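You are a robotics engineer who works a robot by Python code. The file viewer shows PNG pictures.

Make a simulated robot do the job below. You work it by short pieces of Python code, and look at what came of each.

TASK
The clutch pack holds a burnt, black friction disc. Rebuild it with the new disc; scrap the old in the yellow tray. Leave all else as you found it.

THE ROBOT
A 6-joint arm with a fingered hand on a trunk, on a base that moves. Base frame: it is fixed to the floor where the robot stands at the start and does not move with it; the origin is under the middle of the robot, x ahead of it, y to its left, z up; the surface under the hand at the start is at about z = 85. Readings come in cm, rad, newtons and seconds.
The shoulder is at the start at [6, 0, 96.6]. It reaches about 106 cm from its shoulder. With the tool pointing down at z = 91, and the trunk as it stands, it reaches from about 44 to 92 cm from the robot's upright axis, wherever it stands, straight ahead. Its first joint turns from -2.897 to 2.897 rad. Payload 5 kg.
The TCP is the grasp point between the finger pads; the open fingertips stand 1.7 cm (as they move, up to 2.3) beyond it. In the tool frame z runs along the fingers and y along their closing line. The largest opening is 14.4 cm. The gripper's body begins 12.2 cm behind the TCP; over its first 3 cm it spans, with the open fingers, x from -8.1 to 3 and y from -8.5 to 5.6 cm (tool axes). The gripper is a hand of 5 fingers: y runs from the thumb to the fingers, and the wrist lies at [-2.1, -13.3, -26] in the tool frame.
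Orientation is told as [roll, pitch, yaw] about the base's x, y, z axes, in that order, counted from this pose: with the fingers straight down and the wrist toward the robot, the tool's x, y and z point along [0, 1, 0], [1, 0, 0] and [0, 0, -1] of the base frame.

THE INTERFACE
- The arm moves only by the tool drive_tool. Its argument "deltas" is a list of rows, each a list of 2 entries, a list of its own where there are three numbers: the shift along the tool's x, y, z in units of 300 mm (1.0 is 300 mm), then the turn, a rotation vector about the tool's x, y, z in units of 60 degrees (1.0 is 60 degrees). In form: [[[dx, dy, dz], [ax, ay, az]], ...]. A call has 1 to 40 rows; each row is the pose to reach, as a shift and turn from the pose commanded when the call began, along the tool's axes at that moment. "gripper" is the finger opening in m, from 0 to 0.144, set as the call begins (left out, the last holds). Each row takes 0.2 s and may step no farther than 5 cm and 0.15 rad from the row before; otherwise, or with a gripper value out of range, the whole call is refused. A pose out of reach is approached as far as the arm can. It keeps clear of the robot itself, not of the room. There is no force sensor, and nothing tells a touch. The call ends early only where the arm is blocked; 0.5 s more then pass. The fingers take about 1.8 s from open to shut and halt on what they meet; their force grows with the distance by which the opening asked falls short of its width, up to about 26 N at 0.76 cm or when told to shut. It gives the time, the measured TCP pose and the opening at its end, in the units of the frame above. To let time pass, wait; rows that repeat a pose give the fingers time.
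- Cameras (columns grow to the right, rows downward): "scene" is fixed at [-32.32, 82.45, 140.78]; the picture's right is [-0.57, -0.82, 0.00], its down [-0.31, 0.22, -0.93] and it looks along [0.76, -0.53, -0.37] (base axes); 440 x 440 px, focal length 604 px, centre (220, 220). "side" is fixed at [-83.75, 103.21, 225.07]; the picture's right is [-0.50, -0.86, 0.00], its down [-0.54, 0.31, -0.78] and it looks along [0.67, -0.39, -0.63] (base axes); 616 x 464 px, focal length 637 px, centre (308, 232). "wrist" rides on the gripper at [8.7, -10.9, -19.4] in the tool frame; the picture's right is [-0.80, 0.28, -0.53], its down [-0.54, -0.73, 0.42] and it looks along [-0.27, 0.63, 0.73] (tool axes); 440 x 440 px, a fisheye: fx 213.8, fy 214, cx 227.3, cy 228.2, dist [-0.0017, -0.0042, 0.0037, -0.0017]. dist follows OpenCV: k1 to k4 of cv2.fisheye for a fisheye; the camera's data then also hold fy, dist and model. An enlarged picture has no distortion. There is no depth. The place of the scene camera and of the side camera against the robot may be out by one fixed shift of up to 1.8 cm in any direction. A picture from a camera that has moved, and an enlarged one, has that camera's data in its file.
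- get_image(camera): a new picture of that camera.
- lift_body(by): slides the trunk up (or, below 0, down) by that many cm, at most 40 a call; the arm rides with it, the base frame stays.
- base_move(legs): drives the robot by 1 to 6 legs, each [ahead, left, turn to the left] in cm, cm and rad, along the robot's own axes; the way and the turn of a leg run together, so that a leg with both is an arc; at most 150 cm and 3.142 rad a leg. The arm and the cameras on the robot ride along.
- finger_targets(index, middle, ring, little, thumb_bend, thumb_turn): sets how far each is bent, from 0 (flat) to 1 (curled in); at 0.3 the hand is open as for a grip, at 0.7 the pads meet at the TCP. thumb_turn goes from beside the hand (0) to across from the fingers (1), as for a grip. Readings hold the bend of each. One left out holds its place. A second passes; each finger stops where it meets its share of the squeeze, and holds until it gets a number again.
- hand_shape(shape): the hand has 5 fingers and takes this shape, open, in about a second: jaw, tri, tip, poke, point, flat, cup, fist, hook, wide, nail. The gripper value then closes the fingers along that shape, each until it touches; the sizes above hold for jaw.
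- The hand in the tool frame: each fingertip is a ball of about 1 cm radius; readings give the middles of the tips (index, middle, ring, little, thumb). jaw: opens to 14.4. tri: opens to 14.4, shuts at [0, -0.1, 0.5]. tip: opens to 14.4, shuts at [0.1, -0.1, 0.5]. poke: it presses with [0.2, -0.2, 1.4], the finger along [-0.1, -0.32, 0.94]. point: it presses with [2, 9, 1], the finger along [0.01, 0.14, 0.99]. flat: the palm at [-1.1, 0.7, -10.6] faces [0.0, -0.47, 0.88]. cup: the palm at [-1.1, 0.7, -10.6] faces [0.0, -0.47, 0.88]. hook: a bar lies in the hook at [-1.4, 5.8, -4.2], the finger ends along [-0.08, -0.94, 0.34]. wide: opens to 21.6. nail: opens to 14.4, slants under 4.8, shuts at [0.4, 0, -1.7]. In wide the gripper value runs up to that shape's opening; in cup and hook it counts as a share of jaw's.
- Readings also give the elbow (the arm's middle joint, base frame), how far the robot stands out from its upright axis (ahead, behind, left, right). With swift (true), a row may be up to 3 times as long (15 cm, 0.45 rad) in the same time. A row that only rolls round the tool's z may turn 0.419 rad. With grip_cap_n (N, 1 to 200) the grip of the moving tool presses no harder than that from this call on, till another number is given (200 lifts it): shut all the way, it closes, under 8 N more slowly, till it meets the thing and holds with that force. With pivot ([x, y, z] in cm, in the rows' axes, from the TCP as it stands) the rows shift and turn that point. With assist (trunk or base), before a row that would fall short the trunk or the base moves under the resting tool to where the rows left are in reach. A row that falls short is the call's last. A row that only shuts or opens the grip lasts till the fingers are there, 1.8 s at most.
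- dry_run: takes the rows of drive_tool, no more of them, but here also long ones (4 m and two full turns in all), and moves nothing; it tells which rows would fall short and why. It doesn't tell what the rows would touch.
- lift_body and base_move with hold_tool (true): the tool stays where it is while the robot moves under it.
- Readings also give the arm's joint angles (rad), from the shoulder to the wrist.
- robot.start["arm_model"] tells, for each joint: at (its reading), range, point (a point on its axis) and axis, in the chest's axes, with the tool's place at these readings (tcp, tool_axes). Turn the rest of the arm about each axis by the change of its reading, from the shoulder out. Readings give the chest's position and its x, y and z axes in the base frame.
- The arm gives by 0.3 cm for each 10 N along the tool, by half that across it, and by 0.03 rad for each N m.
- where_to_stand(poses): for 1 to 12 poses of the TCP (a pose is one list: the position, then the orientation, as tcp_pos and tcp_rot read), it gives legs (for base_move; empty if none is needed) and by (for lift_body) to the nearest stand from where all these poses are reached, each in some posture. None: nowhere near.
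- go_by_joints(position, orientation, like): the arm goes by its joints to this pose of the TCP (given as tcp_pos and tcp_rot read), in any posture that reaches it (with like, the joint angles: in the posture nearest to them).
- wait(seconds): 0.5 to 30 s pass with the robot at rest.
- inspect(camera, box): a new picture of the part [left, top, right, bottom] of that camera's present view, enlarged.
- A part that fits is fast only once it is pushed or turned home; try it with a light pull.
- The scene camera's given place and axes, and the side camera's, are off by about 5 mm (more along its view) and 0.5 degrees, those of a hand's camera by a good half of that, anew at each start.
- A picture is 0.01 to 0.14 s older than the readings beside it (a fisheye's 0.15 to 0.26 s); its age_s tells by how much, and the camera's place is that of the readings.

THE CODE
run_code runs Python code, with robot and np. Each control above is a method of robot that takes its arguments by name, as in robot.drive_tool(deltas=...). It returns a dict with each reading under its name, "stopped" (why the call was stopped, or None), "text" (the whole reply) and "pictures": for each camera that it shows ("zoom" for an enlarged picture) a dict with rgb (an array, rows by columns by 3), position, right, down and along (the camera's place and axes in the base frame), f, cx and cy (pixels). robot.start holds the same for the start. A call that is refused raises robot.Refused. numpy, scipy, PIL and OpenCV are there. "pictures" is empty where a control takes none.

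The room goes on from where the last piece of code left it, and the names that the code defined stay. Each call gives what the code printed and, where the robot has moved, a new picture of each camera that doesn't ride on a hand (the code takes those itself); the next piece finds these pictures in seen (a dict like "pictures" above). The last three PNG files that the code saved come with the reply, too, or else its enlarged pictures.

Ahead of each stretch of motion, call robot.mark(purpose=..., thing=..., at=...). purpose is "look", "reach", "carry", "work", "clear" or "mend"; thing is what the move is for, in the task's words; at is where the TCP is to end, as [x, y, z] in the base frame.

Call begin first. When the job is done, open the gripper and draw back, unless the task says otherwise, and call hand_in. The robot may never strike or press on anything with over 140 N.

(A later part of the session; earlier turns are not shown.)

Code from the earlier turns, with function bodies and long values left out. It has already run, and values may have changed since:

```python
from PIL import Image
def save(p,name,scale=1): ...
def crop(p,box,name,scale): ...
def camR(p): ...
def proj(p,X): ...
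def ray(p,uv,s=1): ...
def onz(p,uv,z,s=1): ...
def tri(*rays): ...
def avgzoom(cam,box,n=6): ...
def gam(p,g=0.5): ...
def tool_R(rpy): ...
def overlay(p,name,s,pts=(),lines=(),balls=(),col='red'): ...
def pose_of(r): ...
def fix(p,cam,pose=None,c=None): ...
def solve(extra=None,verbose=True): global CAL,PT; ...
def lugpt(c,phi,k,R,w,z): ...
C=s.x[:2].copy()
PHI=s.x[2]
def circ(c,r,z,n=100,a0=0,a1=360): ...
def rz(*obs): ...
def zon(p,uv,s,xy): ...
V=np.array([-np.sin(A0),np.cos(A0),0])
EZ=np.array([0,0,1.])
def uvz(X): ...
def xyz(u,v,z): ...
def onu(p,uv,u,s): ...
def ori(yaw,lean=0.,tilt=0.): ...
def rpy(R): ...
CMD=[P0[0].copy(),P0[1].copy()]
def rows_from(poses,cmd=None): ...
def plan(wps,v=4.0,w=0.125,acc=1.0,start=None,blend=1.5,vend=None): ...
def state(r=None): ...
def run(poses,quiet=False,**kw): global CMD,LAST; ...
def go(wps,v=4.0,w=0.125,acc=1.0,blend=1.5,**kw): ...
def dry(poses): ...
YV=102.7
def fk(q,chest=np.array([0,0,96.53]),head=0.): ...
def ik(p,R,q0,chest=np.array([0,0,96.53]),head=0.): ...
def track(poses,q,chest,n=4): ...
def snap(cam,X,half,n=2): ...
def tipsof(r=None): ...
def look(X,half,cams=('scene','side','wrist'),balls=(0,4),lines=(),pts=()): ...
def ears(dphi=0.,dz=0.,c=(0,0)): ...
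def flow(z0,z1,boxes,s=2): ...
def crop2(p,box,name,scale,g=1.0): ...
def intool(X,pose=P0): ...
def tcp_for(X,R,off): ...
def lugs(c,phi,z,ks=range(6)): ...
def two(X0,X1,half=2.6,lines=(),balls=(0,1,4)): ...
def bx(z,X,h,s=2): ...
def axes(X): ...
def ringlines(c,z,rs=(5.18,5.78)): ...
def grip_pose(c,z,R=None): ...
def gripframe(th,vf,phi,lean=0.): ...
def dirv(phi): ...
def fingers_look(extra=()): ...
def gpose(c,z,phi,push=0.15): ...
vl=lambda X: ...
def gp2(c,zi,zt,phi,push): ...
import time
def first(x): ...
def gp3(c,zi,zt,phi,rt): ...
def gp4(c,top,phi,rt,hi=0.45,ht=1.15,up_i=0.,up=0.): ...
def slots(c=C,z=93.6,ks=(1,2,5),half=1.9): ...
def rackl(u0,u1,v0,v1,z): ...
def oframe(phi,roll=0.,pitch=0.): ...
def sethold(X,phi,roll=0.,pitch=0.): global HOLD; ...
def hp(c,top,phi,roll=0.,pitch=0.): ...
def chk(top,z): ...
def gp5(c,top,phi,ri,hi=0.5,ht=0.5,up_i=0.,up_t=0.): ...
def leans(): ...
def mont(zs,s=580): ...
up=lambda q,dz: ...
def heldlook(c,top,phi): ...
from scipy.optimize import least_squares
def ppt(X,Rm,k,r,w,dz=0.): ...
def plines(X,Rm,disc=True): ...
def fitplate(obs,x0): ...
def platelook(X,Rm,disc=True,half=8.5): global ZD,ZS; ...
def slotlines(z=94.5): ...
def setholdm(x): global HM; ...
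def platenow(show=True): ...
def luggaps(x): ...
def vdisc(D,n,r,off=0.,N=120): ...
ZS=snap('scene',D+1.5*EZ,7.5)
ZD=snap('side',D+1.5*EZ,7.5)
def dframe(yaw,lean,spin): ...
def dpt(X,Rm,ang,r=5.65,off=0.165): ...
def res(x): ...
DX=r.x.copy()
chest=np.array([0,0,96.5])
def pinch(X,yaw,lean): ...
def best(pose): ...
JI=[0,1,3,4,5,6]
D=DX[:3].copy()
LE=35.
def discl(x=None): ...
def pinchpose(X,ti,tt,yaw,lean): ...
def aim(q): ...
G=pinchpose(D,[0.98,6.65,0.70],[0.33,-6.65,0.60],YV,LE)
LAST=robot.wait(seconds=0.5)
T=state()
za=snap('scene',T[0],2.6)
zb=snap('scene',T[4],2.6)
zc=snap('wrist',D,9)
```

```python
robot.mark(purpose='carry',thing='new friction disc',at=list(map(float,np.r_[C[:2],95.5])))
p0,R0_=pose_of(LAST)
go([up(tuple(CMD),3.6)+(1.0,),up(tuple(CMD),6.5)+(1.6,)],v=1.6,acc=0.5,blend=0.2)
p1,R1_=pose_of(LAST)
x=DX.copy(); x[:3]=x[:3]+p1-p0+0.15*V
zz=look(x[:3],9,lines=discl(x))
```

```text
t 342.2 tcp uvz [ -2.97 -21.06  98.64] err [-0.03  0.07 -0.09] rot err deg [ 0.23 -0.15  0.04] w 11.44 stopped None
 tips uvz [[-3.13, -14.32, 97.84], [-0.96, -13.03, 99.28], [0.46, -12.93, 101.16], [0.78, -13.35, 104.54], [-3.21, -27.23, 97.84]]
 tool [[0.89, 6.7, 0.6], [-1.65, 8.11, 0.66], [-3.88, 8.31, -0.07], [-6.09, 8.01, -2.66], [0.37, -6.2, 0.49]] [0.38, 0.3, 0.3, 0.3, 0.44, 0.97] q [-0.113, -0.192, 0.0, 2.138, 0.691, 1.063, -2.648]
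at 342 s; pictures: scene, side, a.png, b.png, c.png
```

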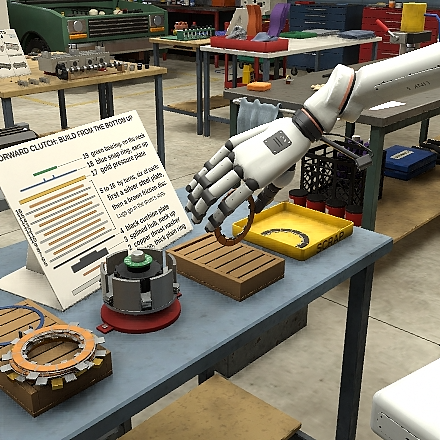

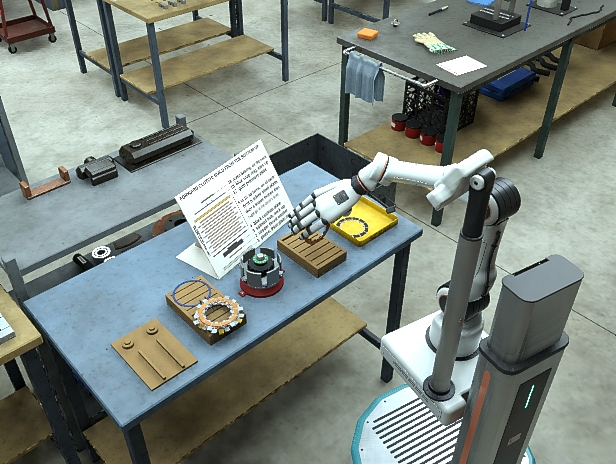

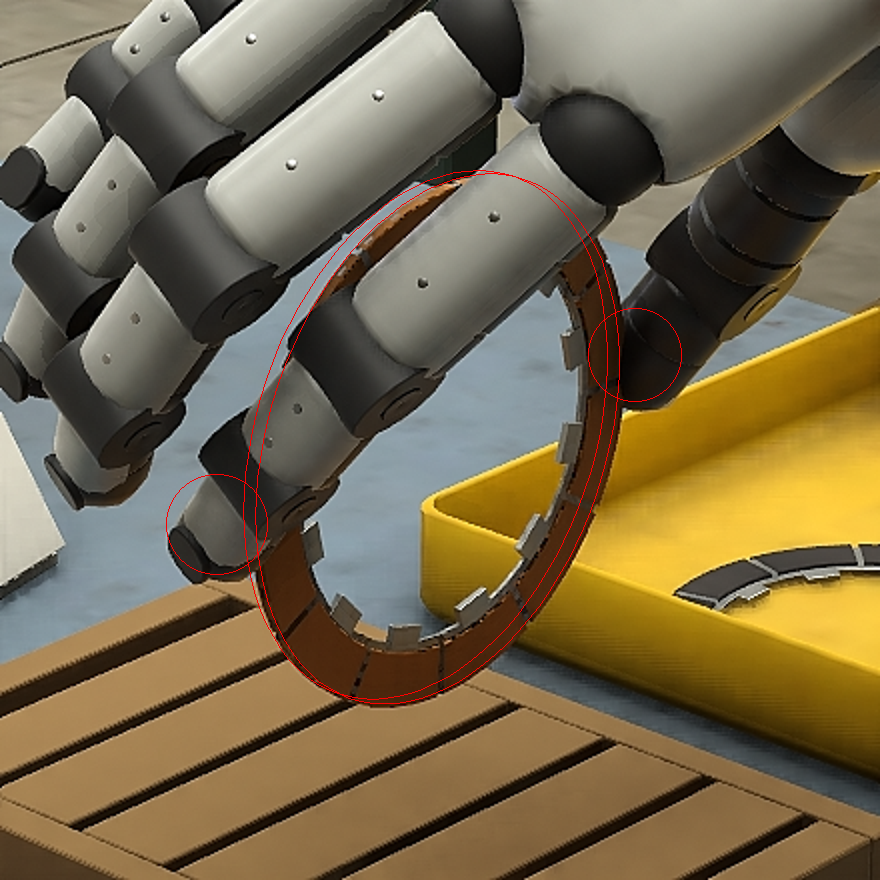

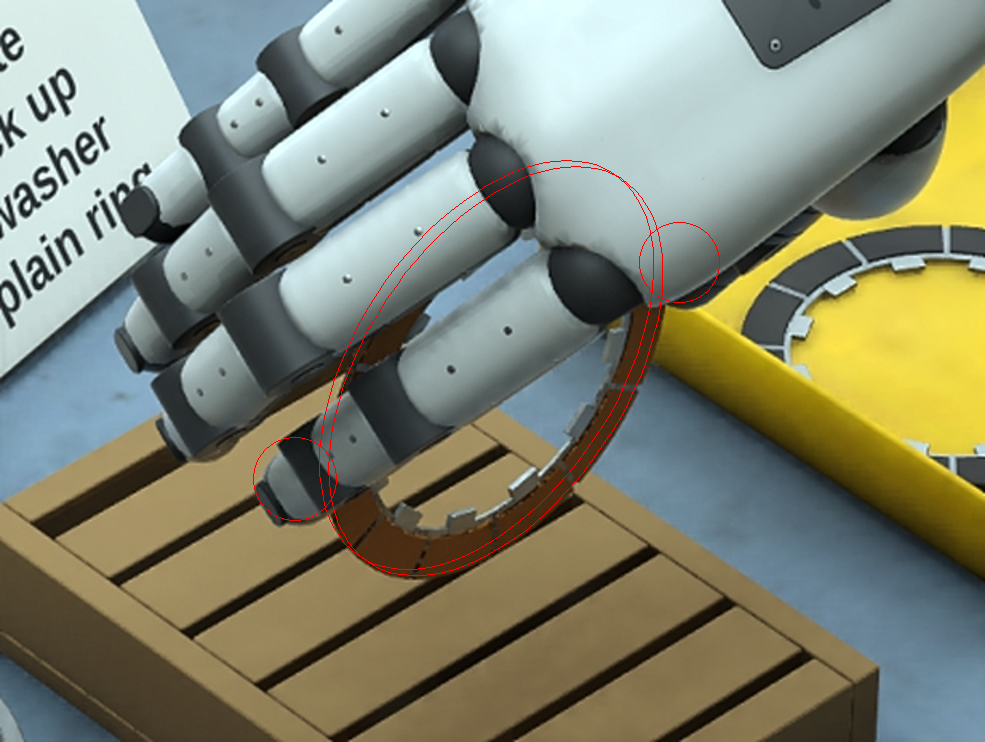

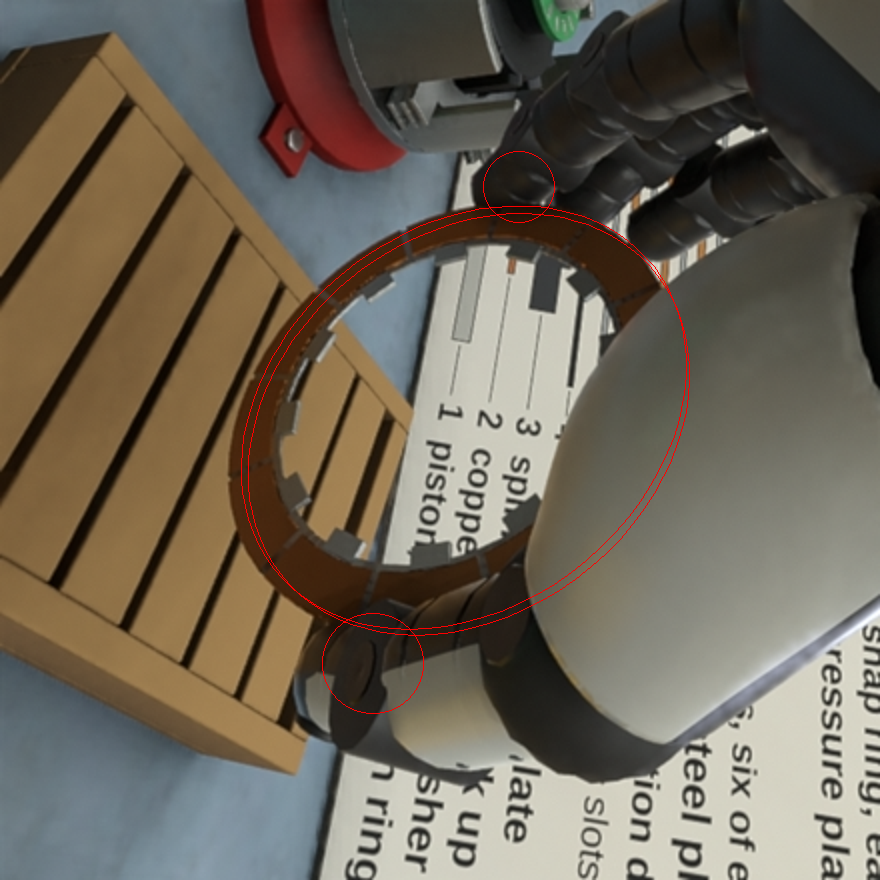

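```python
setholdm(np.r_[x[:3]-0.1*EZ,YV,-90,0]); HOLD=HM
wps=[hp(xyz(-2.6,-16,0),100.0,82,-55),hp(xyz(-0.6,-5,0),100.2,50,-10),hp(C,98.4,PHI,0)]
P=plan(wps,v=3.0,w=0.11,acc=0.6,blend=1.2)
tips=np.array(LAST['fingertips'])
for p,R in P:
    T=p+tips@R.T; X=p+R@HM[0]; ring=X+circ([0,0],5.7,0)@(R@HM[1]).T; near=ring[np.linalg.norm(ring[:,:2]-C[:2],axis=1)<7]
    print(np.round(uvz(X),1),'low',round(ring[:,2].min(),1),'over drum',round(near[:,2].min(),1) if len(near) else None,[np.round(uvz(T[i]),1).tolist() for i in (0,1,2,3,4)])
tr=track(P,np.array(LAST['joint angles']),chest,n=1); print([np.round(a[JI],2).tolist() for a,e in tr[::3]],max(e for a,e in tr))
dry(P)
```

```text
[ -3.2 -20.7  97.6] low 91.9 over drum None [[-3.1, -14.2, 97.8], [-0.9, -12.9, 99.3], [0.5, -12.8, 101.1], [0.9, -13.2, 104.5], [-3.3, -27.1, 97.8]]
[ -3.2 -20.5  97.7] low 92.0 over drum None [[-2.9, -13.9, 98.0], [-0.7, -12.7, 99.4], [0.8, -12.7, 101.2], [1.2, -13.1, 104.5], [-3.4, -26.8, 97.9]]
[ -3.1 -20.1  97.9] low 92.2 over drum None [[-2.7, -13.5, 98.2], [-0.4, -12.4, 99.5], [1.2, -12.4, 101.2], [1.8, -12.9, 104.6], [-3.5, -26.4, 98.0]]
[ -3.1 -19.6  98.2] low 92.5 over drum None [[-2.4, -13.0, 98.5], [0.1, -12.0, 99.6], [1.8, -12.1, 101.3], [2.6, -12.7, 104.5], [-3.7, -25.9, 98.2]]
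[ -3.  -18.9  98.5] low 93.0 over drum None [[-2.0, -12.4, 98.9], [0.7, -11.5, 99.8], [2.5, -11.7, 101.3], [3.5, -12.4, 104.5], [-3.9, -25.2, 98.5]]
[ -2.9 -18.2  98.9] low 93.5 over drum None [[-1.5, -11.7, 99.2], [1.2, -11.0, 99.9], [3.2, -11.3, 101.2], [4.5, -12.1, 104.3], [-4.1, -24.4, 98.9]]
[ -2.8 -17.4  99.3] low 94.1 over drum None [[-1.0, -11.1, 99.6], [1.8, -10.5, 100.0], [3.8, -11.0, 101.1], [5.3, -11.9, 104.0], [-4.4, -23.6, 99.3]]
[ -2.7 -16.7  99.6] low 94.7 over drum None [[-0.6, -10.5, 99.9], [2.3, -10.0, 100.1], [4.4, -10.6, 101.0], [6.1, -11.7, 103.7], [-4.6, -22.7, 99.7]]
[ -2.6 -15.8 100. ] low 95.3 over drum None [[-0.1, -9.8, 100.1], [2.8, -9.5, 100.1], [4.9, -10.2, 100.8], [6.8, -11.4, 103.3], [-4.8, -21.8, 100.1]]
[ -2.4 -14.6 100. ] low 95.7 over drum None [[0.5, -8.7, 100.3], [3.4, -8.6, 100.0], [5.5, -9.5, 100.5], [7.5, -10.9, 102.9], [-4.9, -20.4, 100.0]]
[ -2.2 -13.4 100. ] low 96.0 over drum None [[1.0, -7.7, 100.4], [3.9, -7.7, 99.9], [6.0, -8.7, 100.2], [8.1, -10.4, 102.3], [-5.1, -19.0, 99.9]]
[ -2.  -12.1 100. ] low 96.4 over drum 98.1 [[1.6, -6.6, 100.5], [4.4, -6.8, 99.8], [6.5, -8.0, 99.9], [8.6, -9.9, 101.7], [-5.2, -17.6, 99.9]]
[ -1.8 -10.9 100.1] low 96.9 over drum 97.5 [[2.2, -5.6, 100.5], [4.9, -5.9, 99.6], [6.9, -7.2, 99.5], [9.0, -9.3, 101.1], [-5.3, -16.1, 99.9]]
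[ -1.5  -9.6 100.1] low 97.3 over drum 97.5 [[2.7, -4.7, 100.5], [5.4, -5.1, 99.4], [7.3, -6.4, 99.1], [9.4, -8.8, 100.4], [-5.4, -14.6, 99.9]]
[ -1.3  -8.4 100.1] low 97.8 over drum 97.8 [[3.3, -3.7, 100.5], [5.8, -4.2, 99.1], [7.6, -5.7, 98.6], [9.6, -8.2, 99.7], [-5.5, -13.1, 100.0]]
[ -1.1  -7.2 100.2] low 98.3 over drum 98.3 [[3.8, -2.8, 100.4], [6.2, -3.3, 98.9], [7.9, -4.9, 98.1], [9.8, -7.6, 98.9], [-5.5, -11.6, 100.0]]
[ -0.8  -5.9 100.2] low 98.8 over drum 98.8 [[4.4, -1.9, 100.3], [6.6, -2.5, 98.6], [8.1, -4.1, 97.6], [9.9, -6.9, 98.1], [-5.5, -10.1, 100.2]]
[ -0.5  -4.5 100. ] low 99.1 over drum 99.1 [[4.8, -0.7, 100.0], [6.9, -1.3, 98.1], [8.3, -2.9, 97.0], [9.9, -5.9, 97.2], [-5.5, -8.4, 100.0]]
[-0.3 -2.7 99.4] low 98.8 over drum 98.8 [[5.2, 0.8, 99.4], [7.2, 0.2, 97.3], [8.4, -1.4, 96.1], [10.0, -4.4, 96.1], [-5.5, -6.4, 99.4]]
[-0.2 -1.3 98.9] low 98.6 over drum 98.6 [[5.5, 2.0, 98.8], [7.4, 1.4, 96.7], [8.5, -0.2, 95.4], [10.0, -3.3, 95.2], [-5.4, -4.8, 98.9]]
[-0.  -0.4 98.5] low 98.5 over drum 98.5 [[5.7, 2.8, 98.5], [7.6, 2.2, 96.4], [8.6, 0.6, 95.0], [10.0, -2.5, 94.7], [-5.4, -3.8, 98.6]]
[ 0.   0.  98.4] low 98.4 over drum 98.4 [[5.8, 3.1, 98.3], [7.6, 2.5, 96.2], [8.6, 1.0, 94.8], [10.0, -2.2, 94.4], [-5.4, -3.3, 98.5]]
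[[-0.12, -0.18, 2.13, 0.68, 1.06, -2.62], [-0.17, -0.13, 2.03, 0.56, 1.09, -2.35], [-0.22, -0.01, 1.83, 0.36, 1.23, -1.94], [-0.24, 0.13, 1.66, 0.29, 1.38, -1.65], [-0.24, 0.22, 1.61, 0.39, 1.43, -1.44], [-0.24, 0.29, 1.61, 0.53, 1.43, -1.24], [-0.27, 0.33, 1.68, 0.74, 1.35, -1.09], [-0.29, 0.34, 1.74, 0.88, 1.28, -1.07]] 1.2627459800212181e-11
every row is in reach
fingertips at the last pose, as now bent (base frame): [[56.2, 46.0, 98.5], [58.2, 45.8, 96.4], [59.4, 44.5, 94.9], [61.4, 41.7, 94.6], [46.6, 37.2, 98.6]]
at 342 s; pictures: scene, side
```

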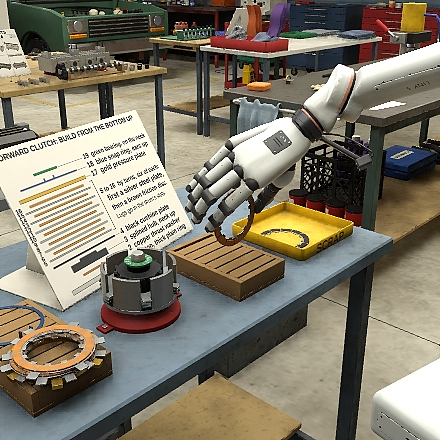

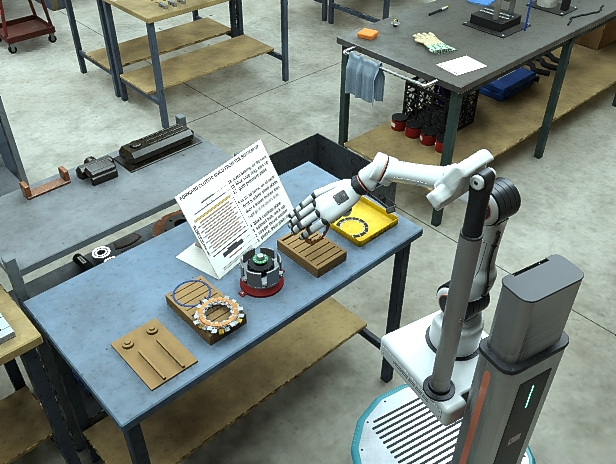

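```python
wps=[hp(xyz(-2.6,-16,0),100.5,82,-55),hp(xyz(-0.6,-5,0),100.7,50,-10),hp(C,98.6,PHI,0)]
go(wps,v=3.0,w=0.11,acc=0.6,blend=1.2)
x=platenow()
def flatl(x,th=0.165):
    Rm=oframe(*x[3:]); L=[x[:3]+circ([0,0],5.67,th)@Rm.T]
    for a in range(0,360,30): L.append(np.array([dpt(x[:3],Rm,a,4.6,th),dpt(x[:3],Rm,a,5.67,th)]))
    return L
def disclook(x,half=8.0):
    global ZS,ZD
    ZS=snap('scene',x[:3]-0.8*EZ,half); ZD=snap('side',x[:3]-0.8*EZ,half); L=flatl(x)
    overlay(ZS,'b.png',2,lines=L); overlay(ZD,'c.png',1.6,lines=L)
disclook(x)
```

```text
t 347.1 tcp uvz [ 0.39 -0.96 98.4 ] err [-0.04  0.02  0.01] rot err deg [-0.4   0.34  0.11] w 11.44 stopped None
 tips uvz [[5.83, 3.1, 98.6], [7.68, 2.51, 96.44], [8.7, 0.94, 95.02], [10.04, -2.19, 94.69], [-5.35, -3.45, 98.49]]
 tool [[0.89, 6.7, 0.6], [-1.65, 8.11, 0.66], [-3.88, 8.31, -0.07], [-6.09, 8.01, -2.66], [0.23, -6.24, 0.48]] [0.38, 0.3, 0.3, 0.3, 0.44, 0.97] q [-0.291, 0.333, 0.0, 1.749, 0.89, 1.281, -1.082]
plate by readings [ 0.04 -0.02 98.6 ] [42.62  0.17  0.49]
at 347 s; pictures: scene, side, b.png, c.png
```

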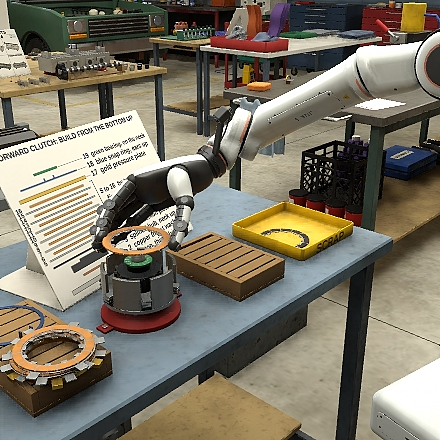

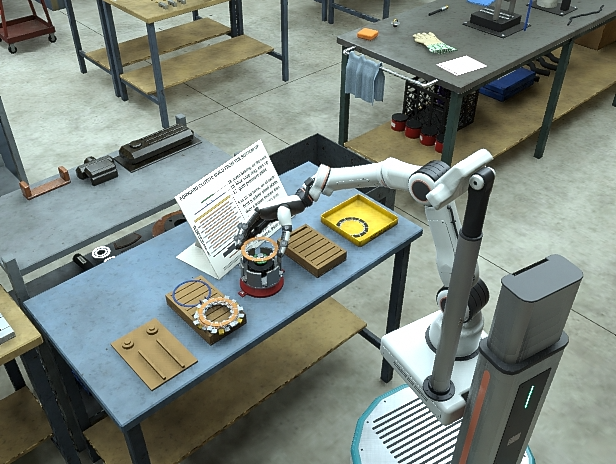

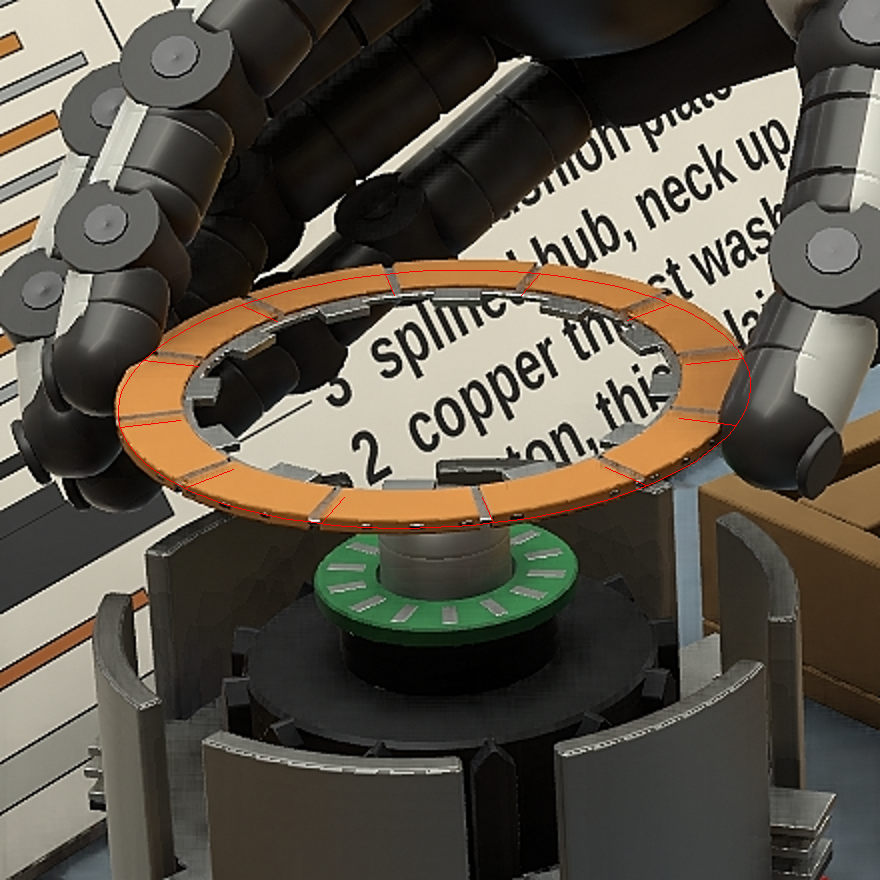

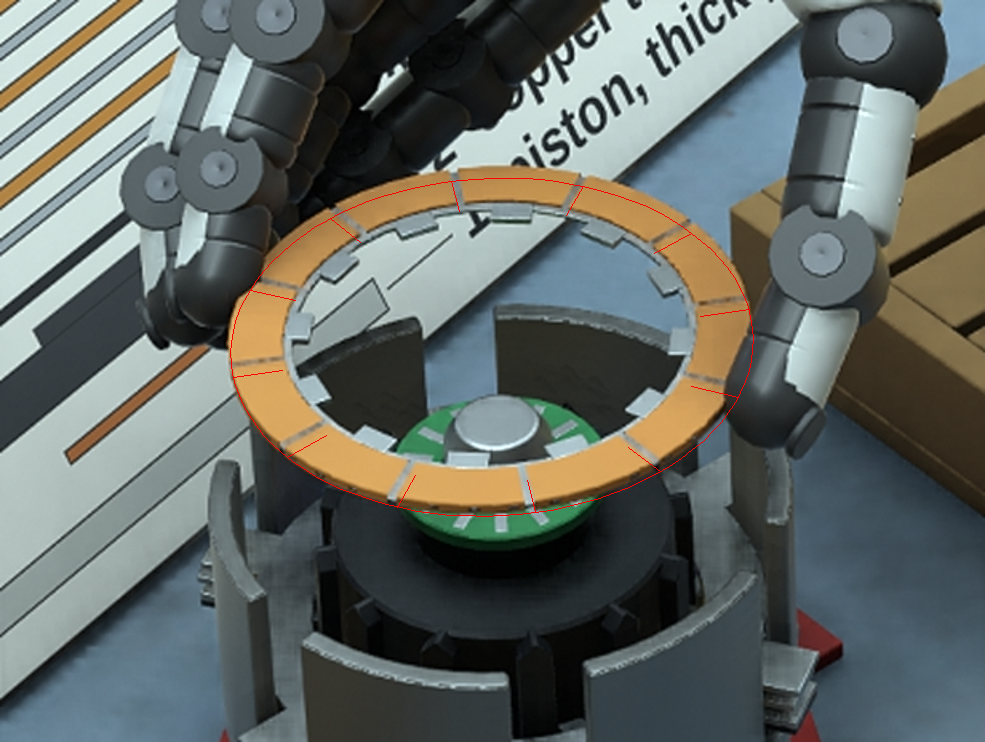

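```python
def fitdisc(ob,x0,r=5.67):
    def res(x):
        Rm=oframe(*x[3:6]); return np.concatenate([proj(p,dpt(x[:3],Rm,a,r))[0]*s-np.array(uv) for p,s,a,uv in ob])
    s=least_squares(res,x0); print('disc',uvz(s.x[:3]),s.x[3:],'rms',np.sqrt(np.mean(s.fun**2)).round(2)); return s.x
ob=[(ZS,2,a,uv) for a,uv in {30:(119,420),60:(176,480),90:(316,519),120:(485,519),150:(643,477),210:(735,351),240:(661,300),270:(537,266),300:(390,266),330:(244,299)}.items()]
ob+=[(ZD,1.6,a,uv) for a,uv in {30:(231,365),60:(282,445),90:(393,500),120:(530,506),150:(656,463),210:(745,299),240:(688,222),270:(583,176),300:(456,173),330:(334,209)}.items()]
x=fitdisc(ob,x)
def splines(z=93.6): return [np.array([np.r_[C[:2],z]+r*dirv(PHI+30*j) for r in (3.7,4.2)]) for j in range(12)]
L=flatl(x)+splines()+slotlines()+[np.array([dpt(x[:3],oframe(*x[3:]),a,r,0.08) for r in (3.9,4.4)]) for a in range(15,360,30)]
overlay(ZS,'b.png',2,lines=L); overlay(ZD,'c.png',1.6,lines=L)
```

```text
disc [ 0.38 -0.22 98.56] [41.98 -0.19  0.3 ] rms 2.49
at 347 s; pictures: b.png, c.png
```

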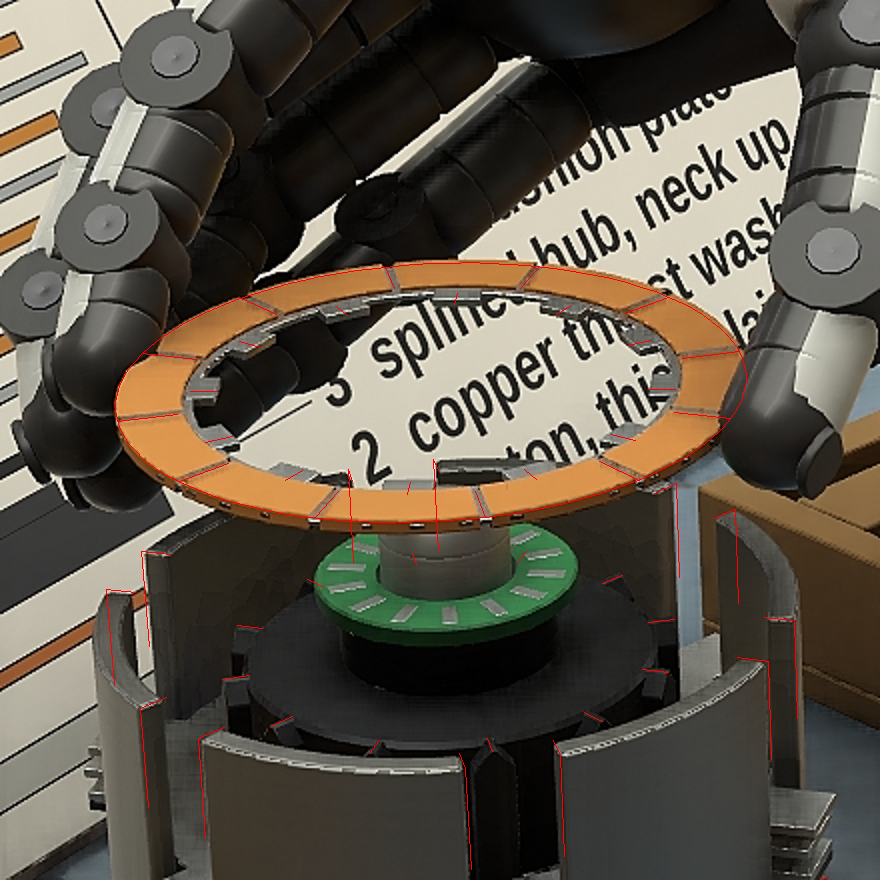

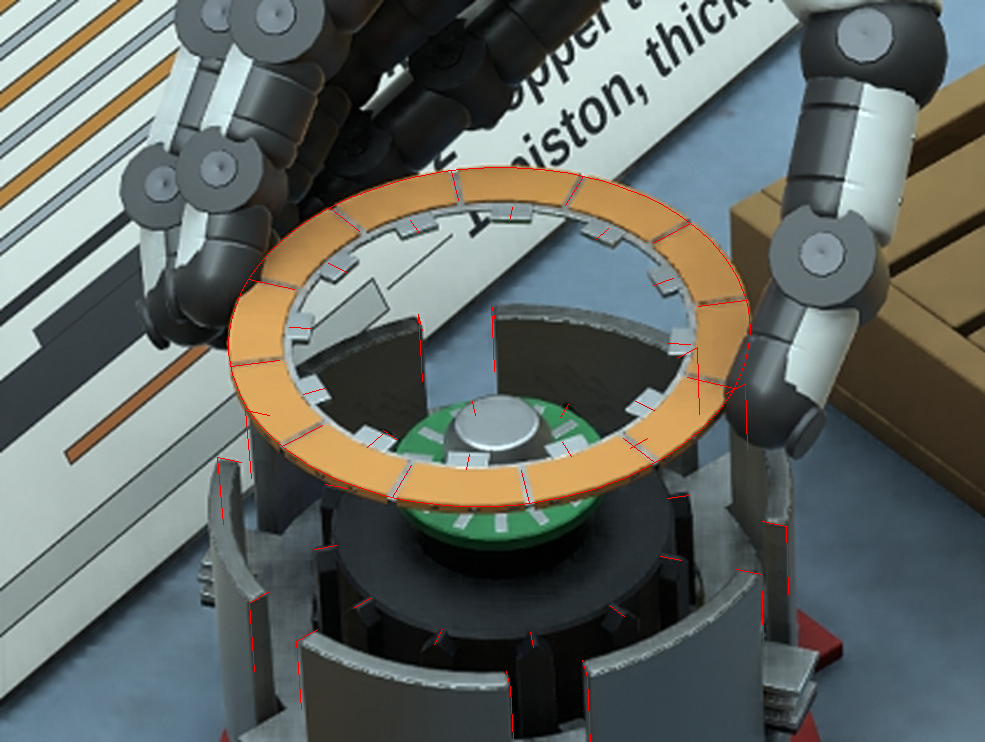

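```python
setholdm(x); HOLD=HM
go([hp(C,97.3,PHI,0)+(1.2,),hp(C,95.2,PHI,0)+(0.9,)],v=1.2,w=0.05,acc=0.5,blend=0.2)
x=platenow(); disclook(x)
T=tipsof()
ims=[]
for i in (0,4):
    z_=snap('scene',T[i]-0.5*EZ,2.6); overlay(z_,'a.png',2,lines=slotlines()); ims.append(Image.open('a.png').copy())
Mo=Image.new('RGB',(1760,880)); Mo.paste(ims[0],(0,0)); Mo.paste(ims[1],(880,0)); Mo.save('a.png')
```

```text
t 349.2 tcp uvz [-0.01 -0.73 95.17] err [ 0.03 -0.02 -0.13] rot err deg [ 0.02 -0.37  0.19] w 11.44 stopped None
 tips uvz [[5.39, 3.39, 95.3], [7.22, 2.82, 93.12], [8.24, 1.26, 91.69], [9.6, -1.86, 91.33], [-5.72, -3.28, 95.33]]
 tool [[0.89, 6.7, 0.6], [-1.65, 8.11, 0.66], [-3.88, 8.31, -0.07], [-6.09, 8.01, -2.66], [0.23, -6.24, 0.48]] [0.38, 0.3, 0.3, 0.3, 0.44, 0.97] q [-0.295, 0.375, 0.0, 1.78, 0.929, 1.267, -1.147]
plate by readings [-0.02  0.02 95.33] [42.54  0.17 -0.33]
at 349 s; pictures: scene, side, b.png, c.png, a.png
```

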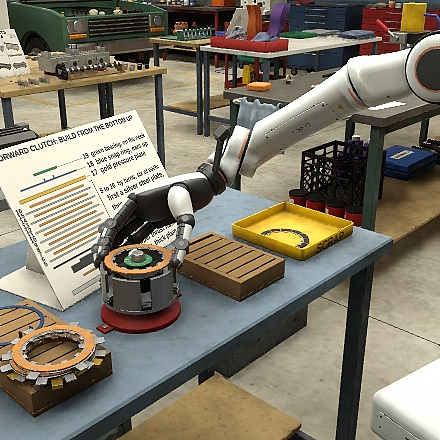

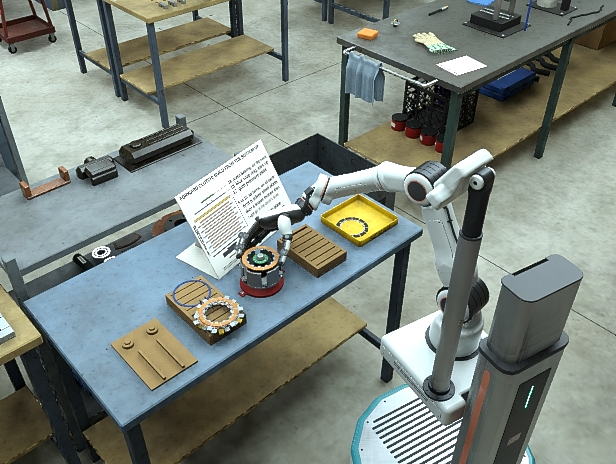

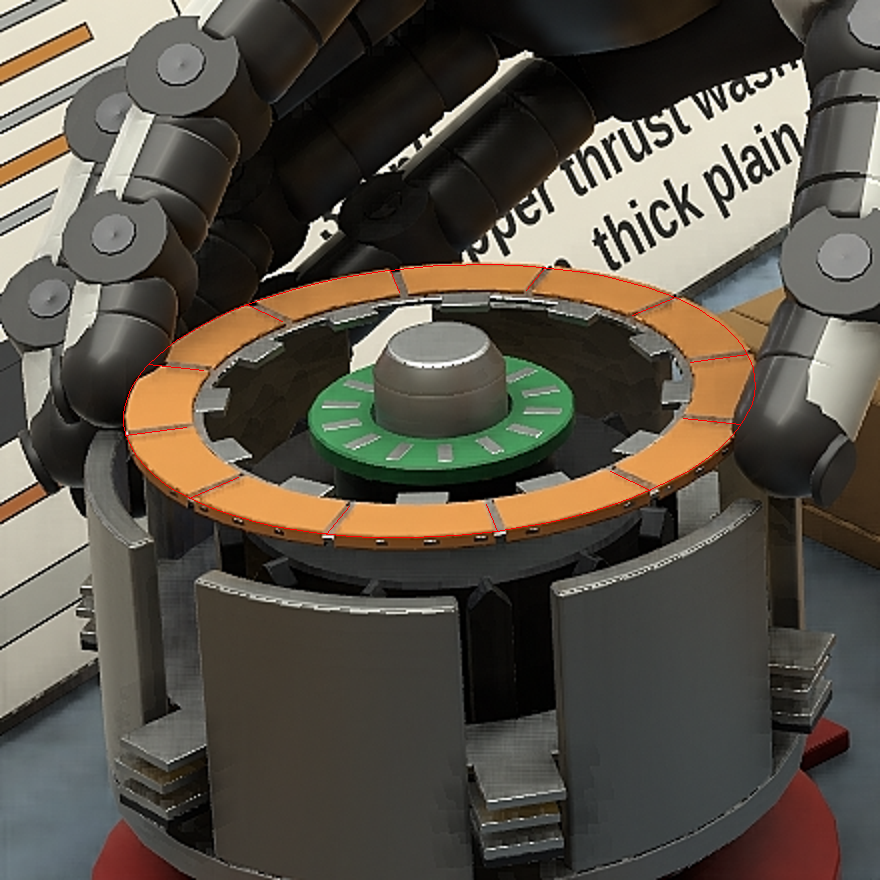

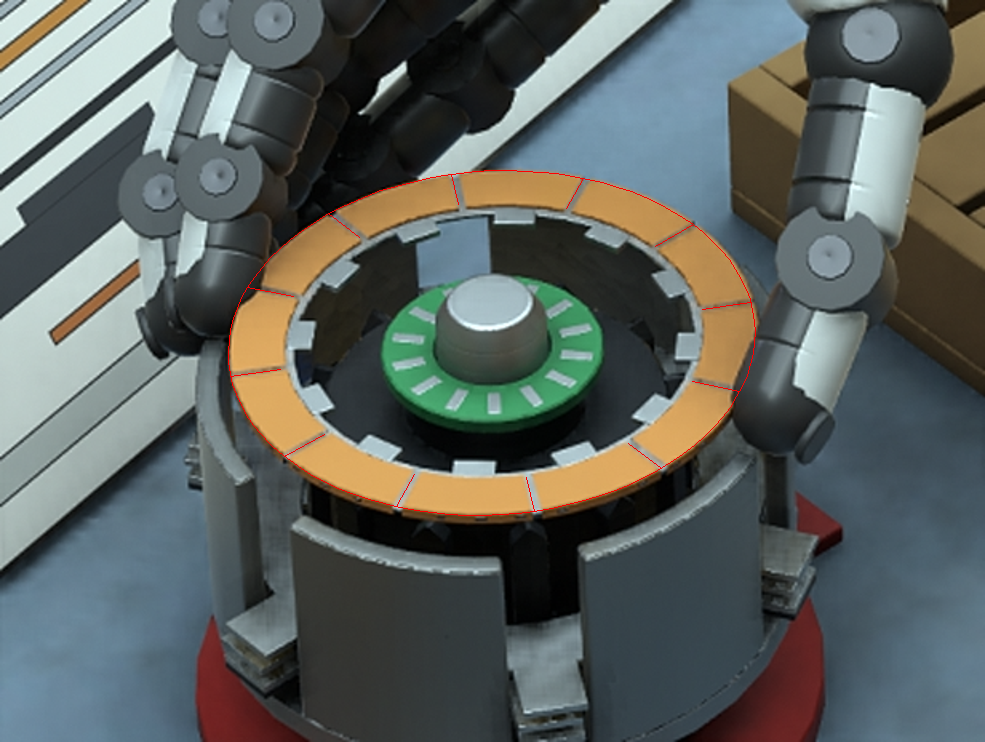

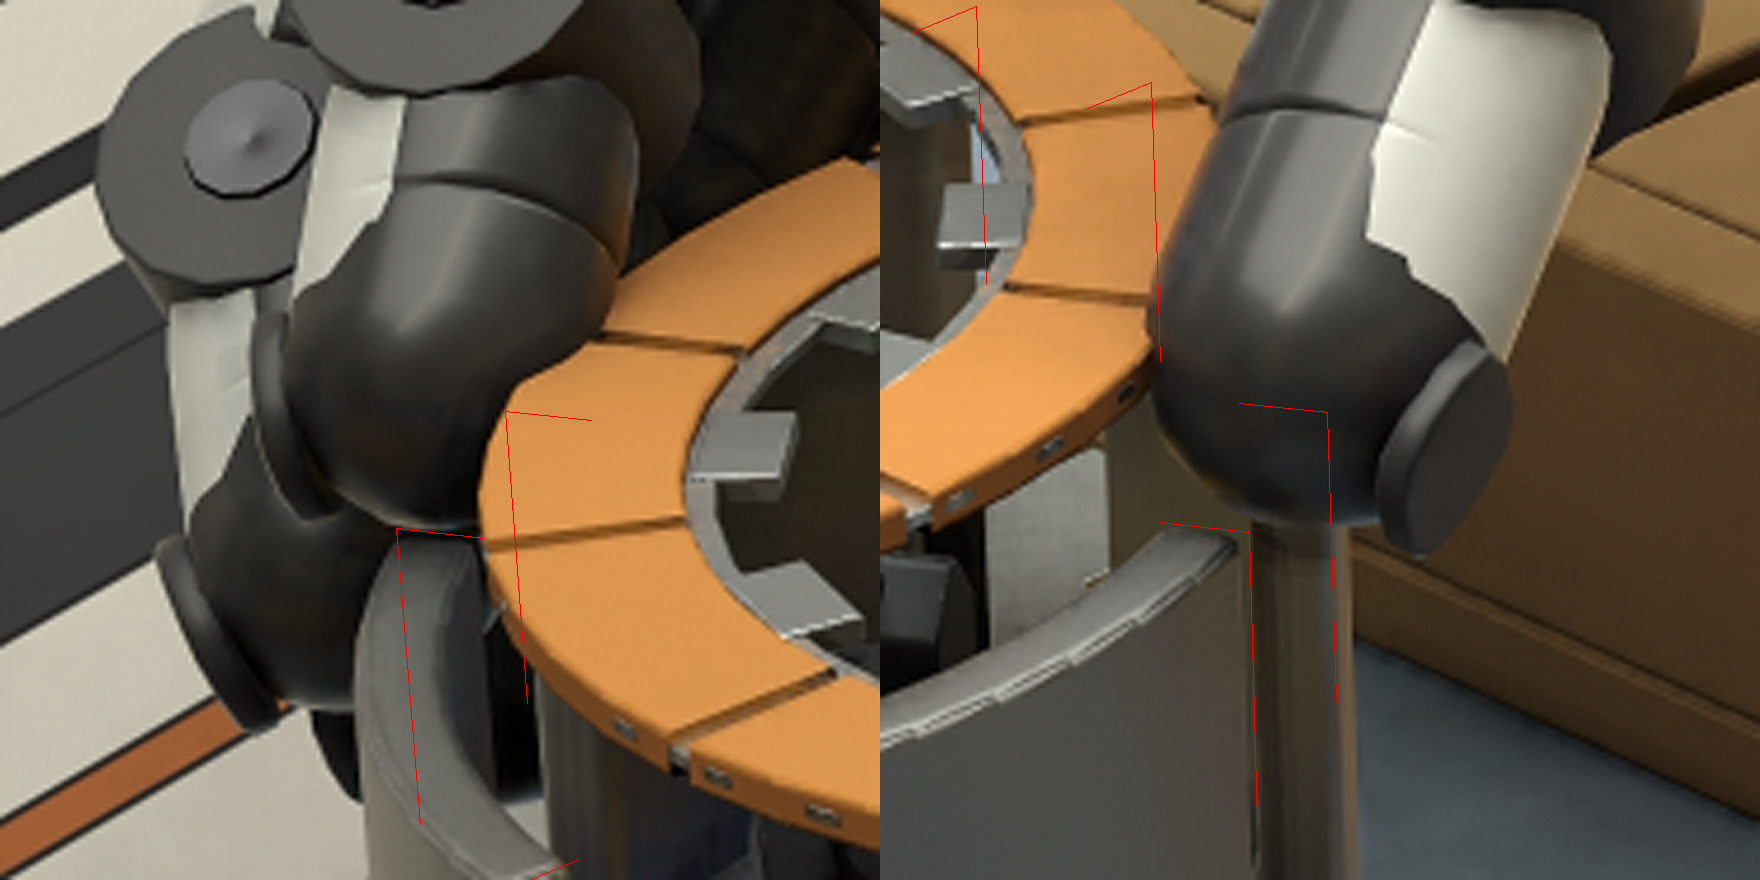

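```python
go([hp(C,94.98,PHI,0,0.2)],v=0.3,acc=0.3,grip_cap_n=5)
x=platenow(); disclook(x)
```

```text
t 350.1 tcp uvz [ 0.07 -0.67 94.99] err [-0.05 -0.07 -0.17] rot err deg [-0.23 -0.27  0.14] w 11.47 stopped None
 tips uvz [[5.31, 3.47, 95.14], [7.3, 2.89, 93.0], [8.33, 1.34, 91.56], [9.7, -1.77, 91.19], [-5.87, -3.27, 95.13]]
 tool [[0.91, 6.58, 0.7], [-1.65, 8.11, 0.66], [-3.88, 8.31, -0.07], [-6.09, 8.01, -2.66], [0.28, -6.46, 0.53]] [0.39, 0.3, 0.3, 0.3, 0.41, 0.98] q [-0.293, 0.379, 0.0, 1.784, 0.939, 1.267, -1.164]
plate by readings [ 0.05  0.07 95.15] [42.59  0.33  0.08]
at 350 s; pictures: scene, side, b.png, c.png
```

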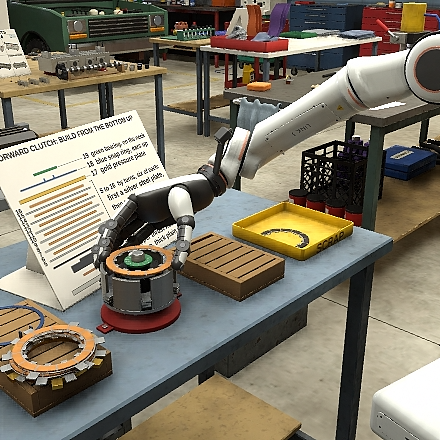

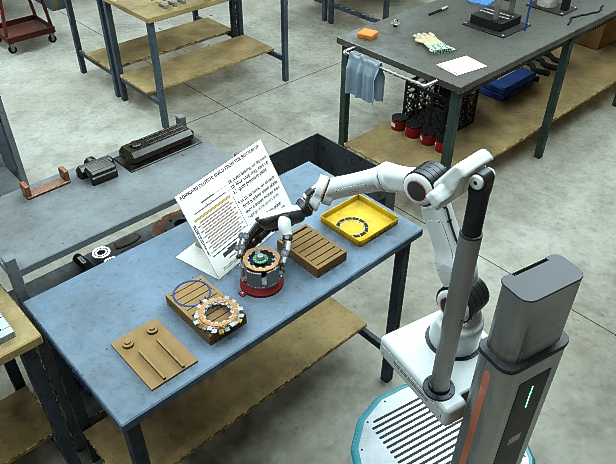

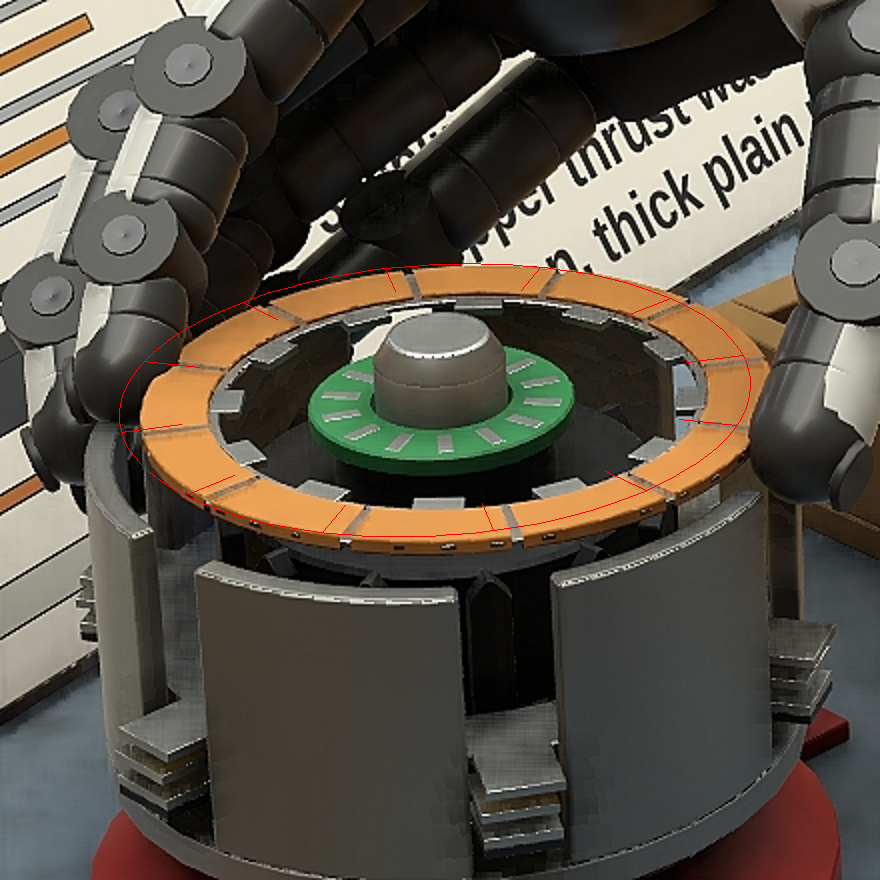

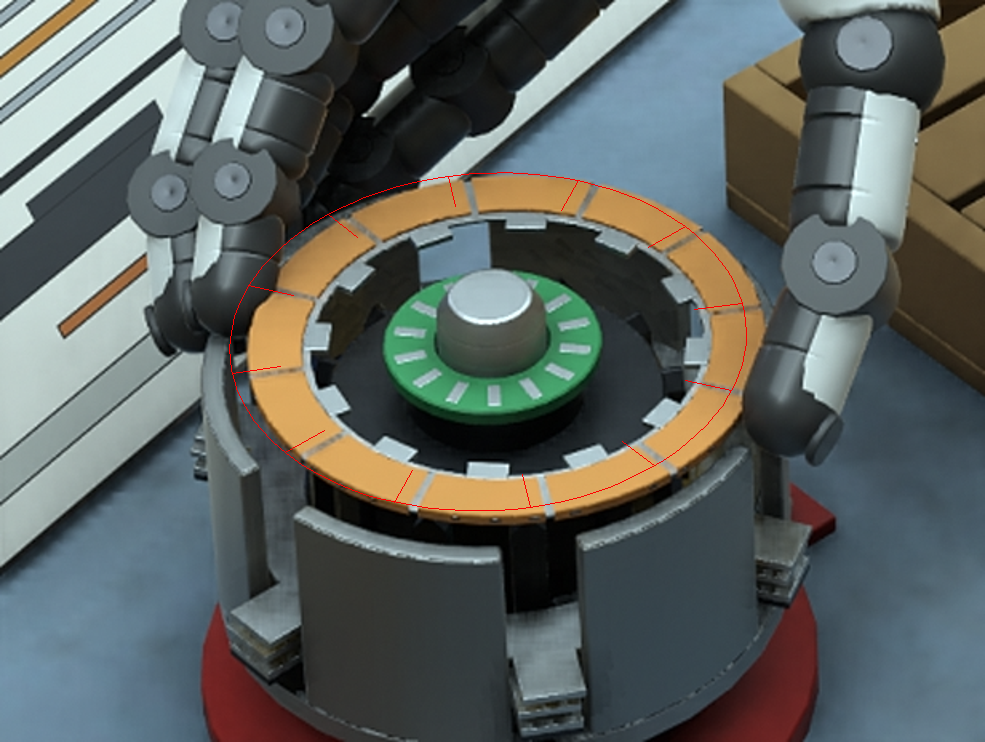

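```python
ob=[(ZS,2,a,uv) for a,uv in {30:(143,431),60:(204,500),90:(344,539),120:(517,536),150:(670,491),210:(762,360),240:(684,302),270:(555,271),300:(409,272),330:(267,306)}.items()]
ob+=[(ZD,1.6,a,uv) for a,uv in {30:(251,377),60:(302,459),90:(415,509),120:(550,513),150:(673,470),210:(759,308),240:(698,230),270:(594,186),300:(468,181),330:(348,218)}.items()]
x=fitdisc(ob,x)
setholdm(x); HOLD=HM
go([hp(C,x[2]-0.16,PHI,0,0)],v=0.3,acc=0.3)
x=platenow(); disclook(x)
```

```text
disc [-0.29 -0.13 95.13] [42.73  0.3   0.23] rms 2.48
t 350.8 tcp uvz [ 0.39 -0.53 95.14] err [-0.02 -0.01 -0.31] rot err deg [-0.38  0.04  0.  ] w 11.47 stopped None
 tips uvz [[5.63, 3.62, 95.29], [7.62, 3.04, 93.15], [8.65, 1.48, 91.71], [10.02, -1.63, 91.34], [-5.46, -3.13, 95.43]]
 tool [[0.91, 6.58, 0.7], [-1.65, 8.11, 0.66], [-3.88, 8.31, -0.07], [-6.09, 8.01, -2.66], [0.38, -6.38, 0.41]] [0.39, 0.3, 0.3, 0.3, 0.43, 0.98] q [-0.297, 0.386, 0.0, 1.772, 0.937, 1.265, -1.155]
plate by readings [ 0.02  0.01 95.28] [42.73  0.3   0.23]
at 351 s; pictures: scene, side, b.png, c.png
```

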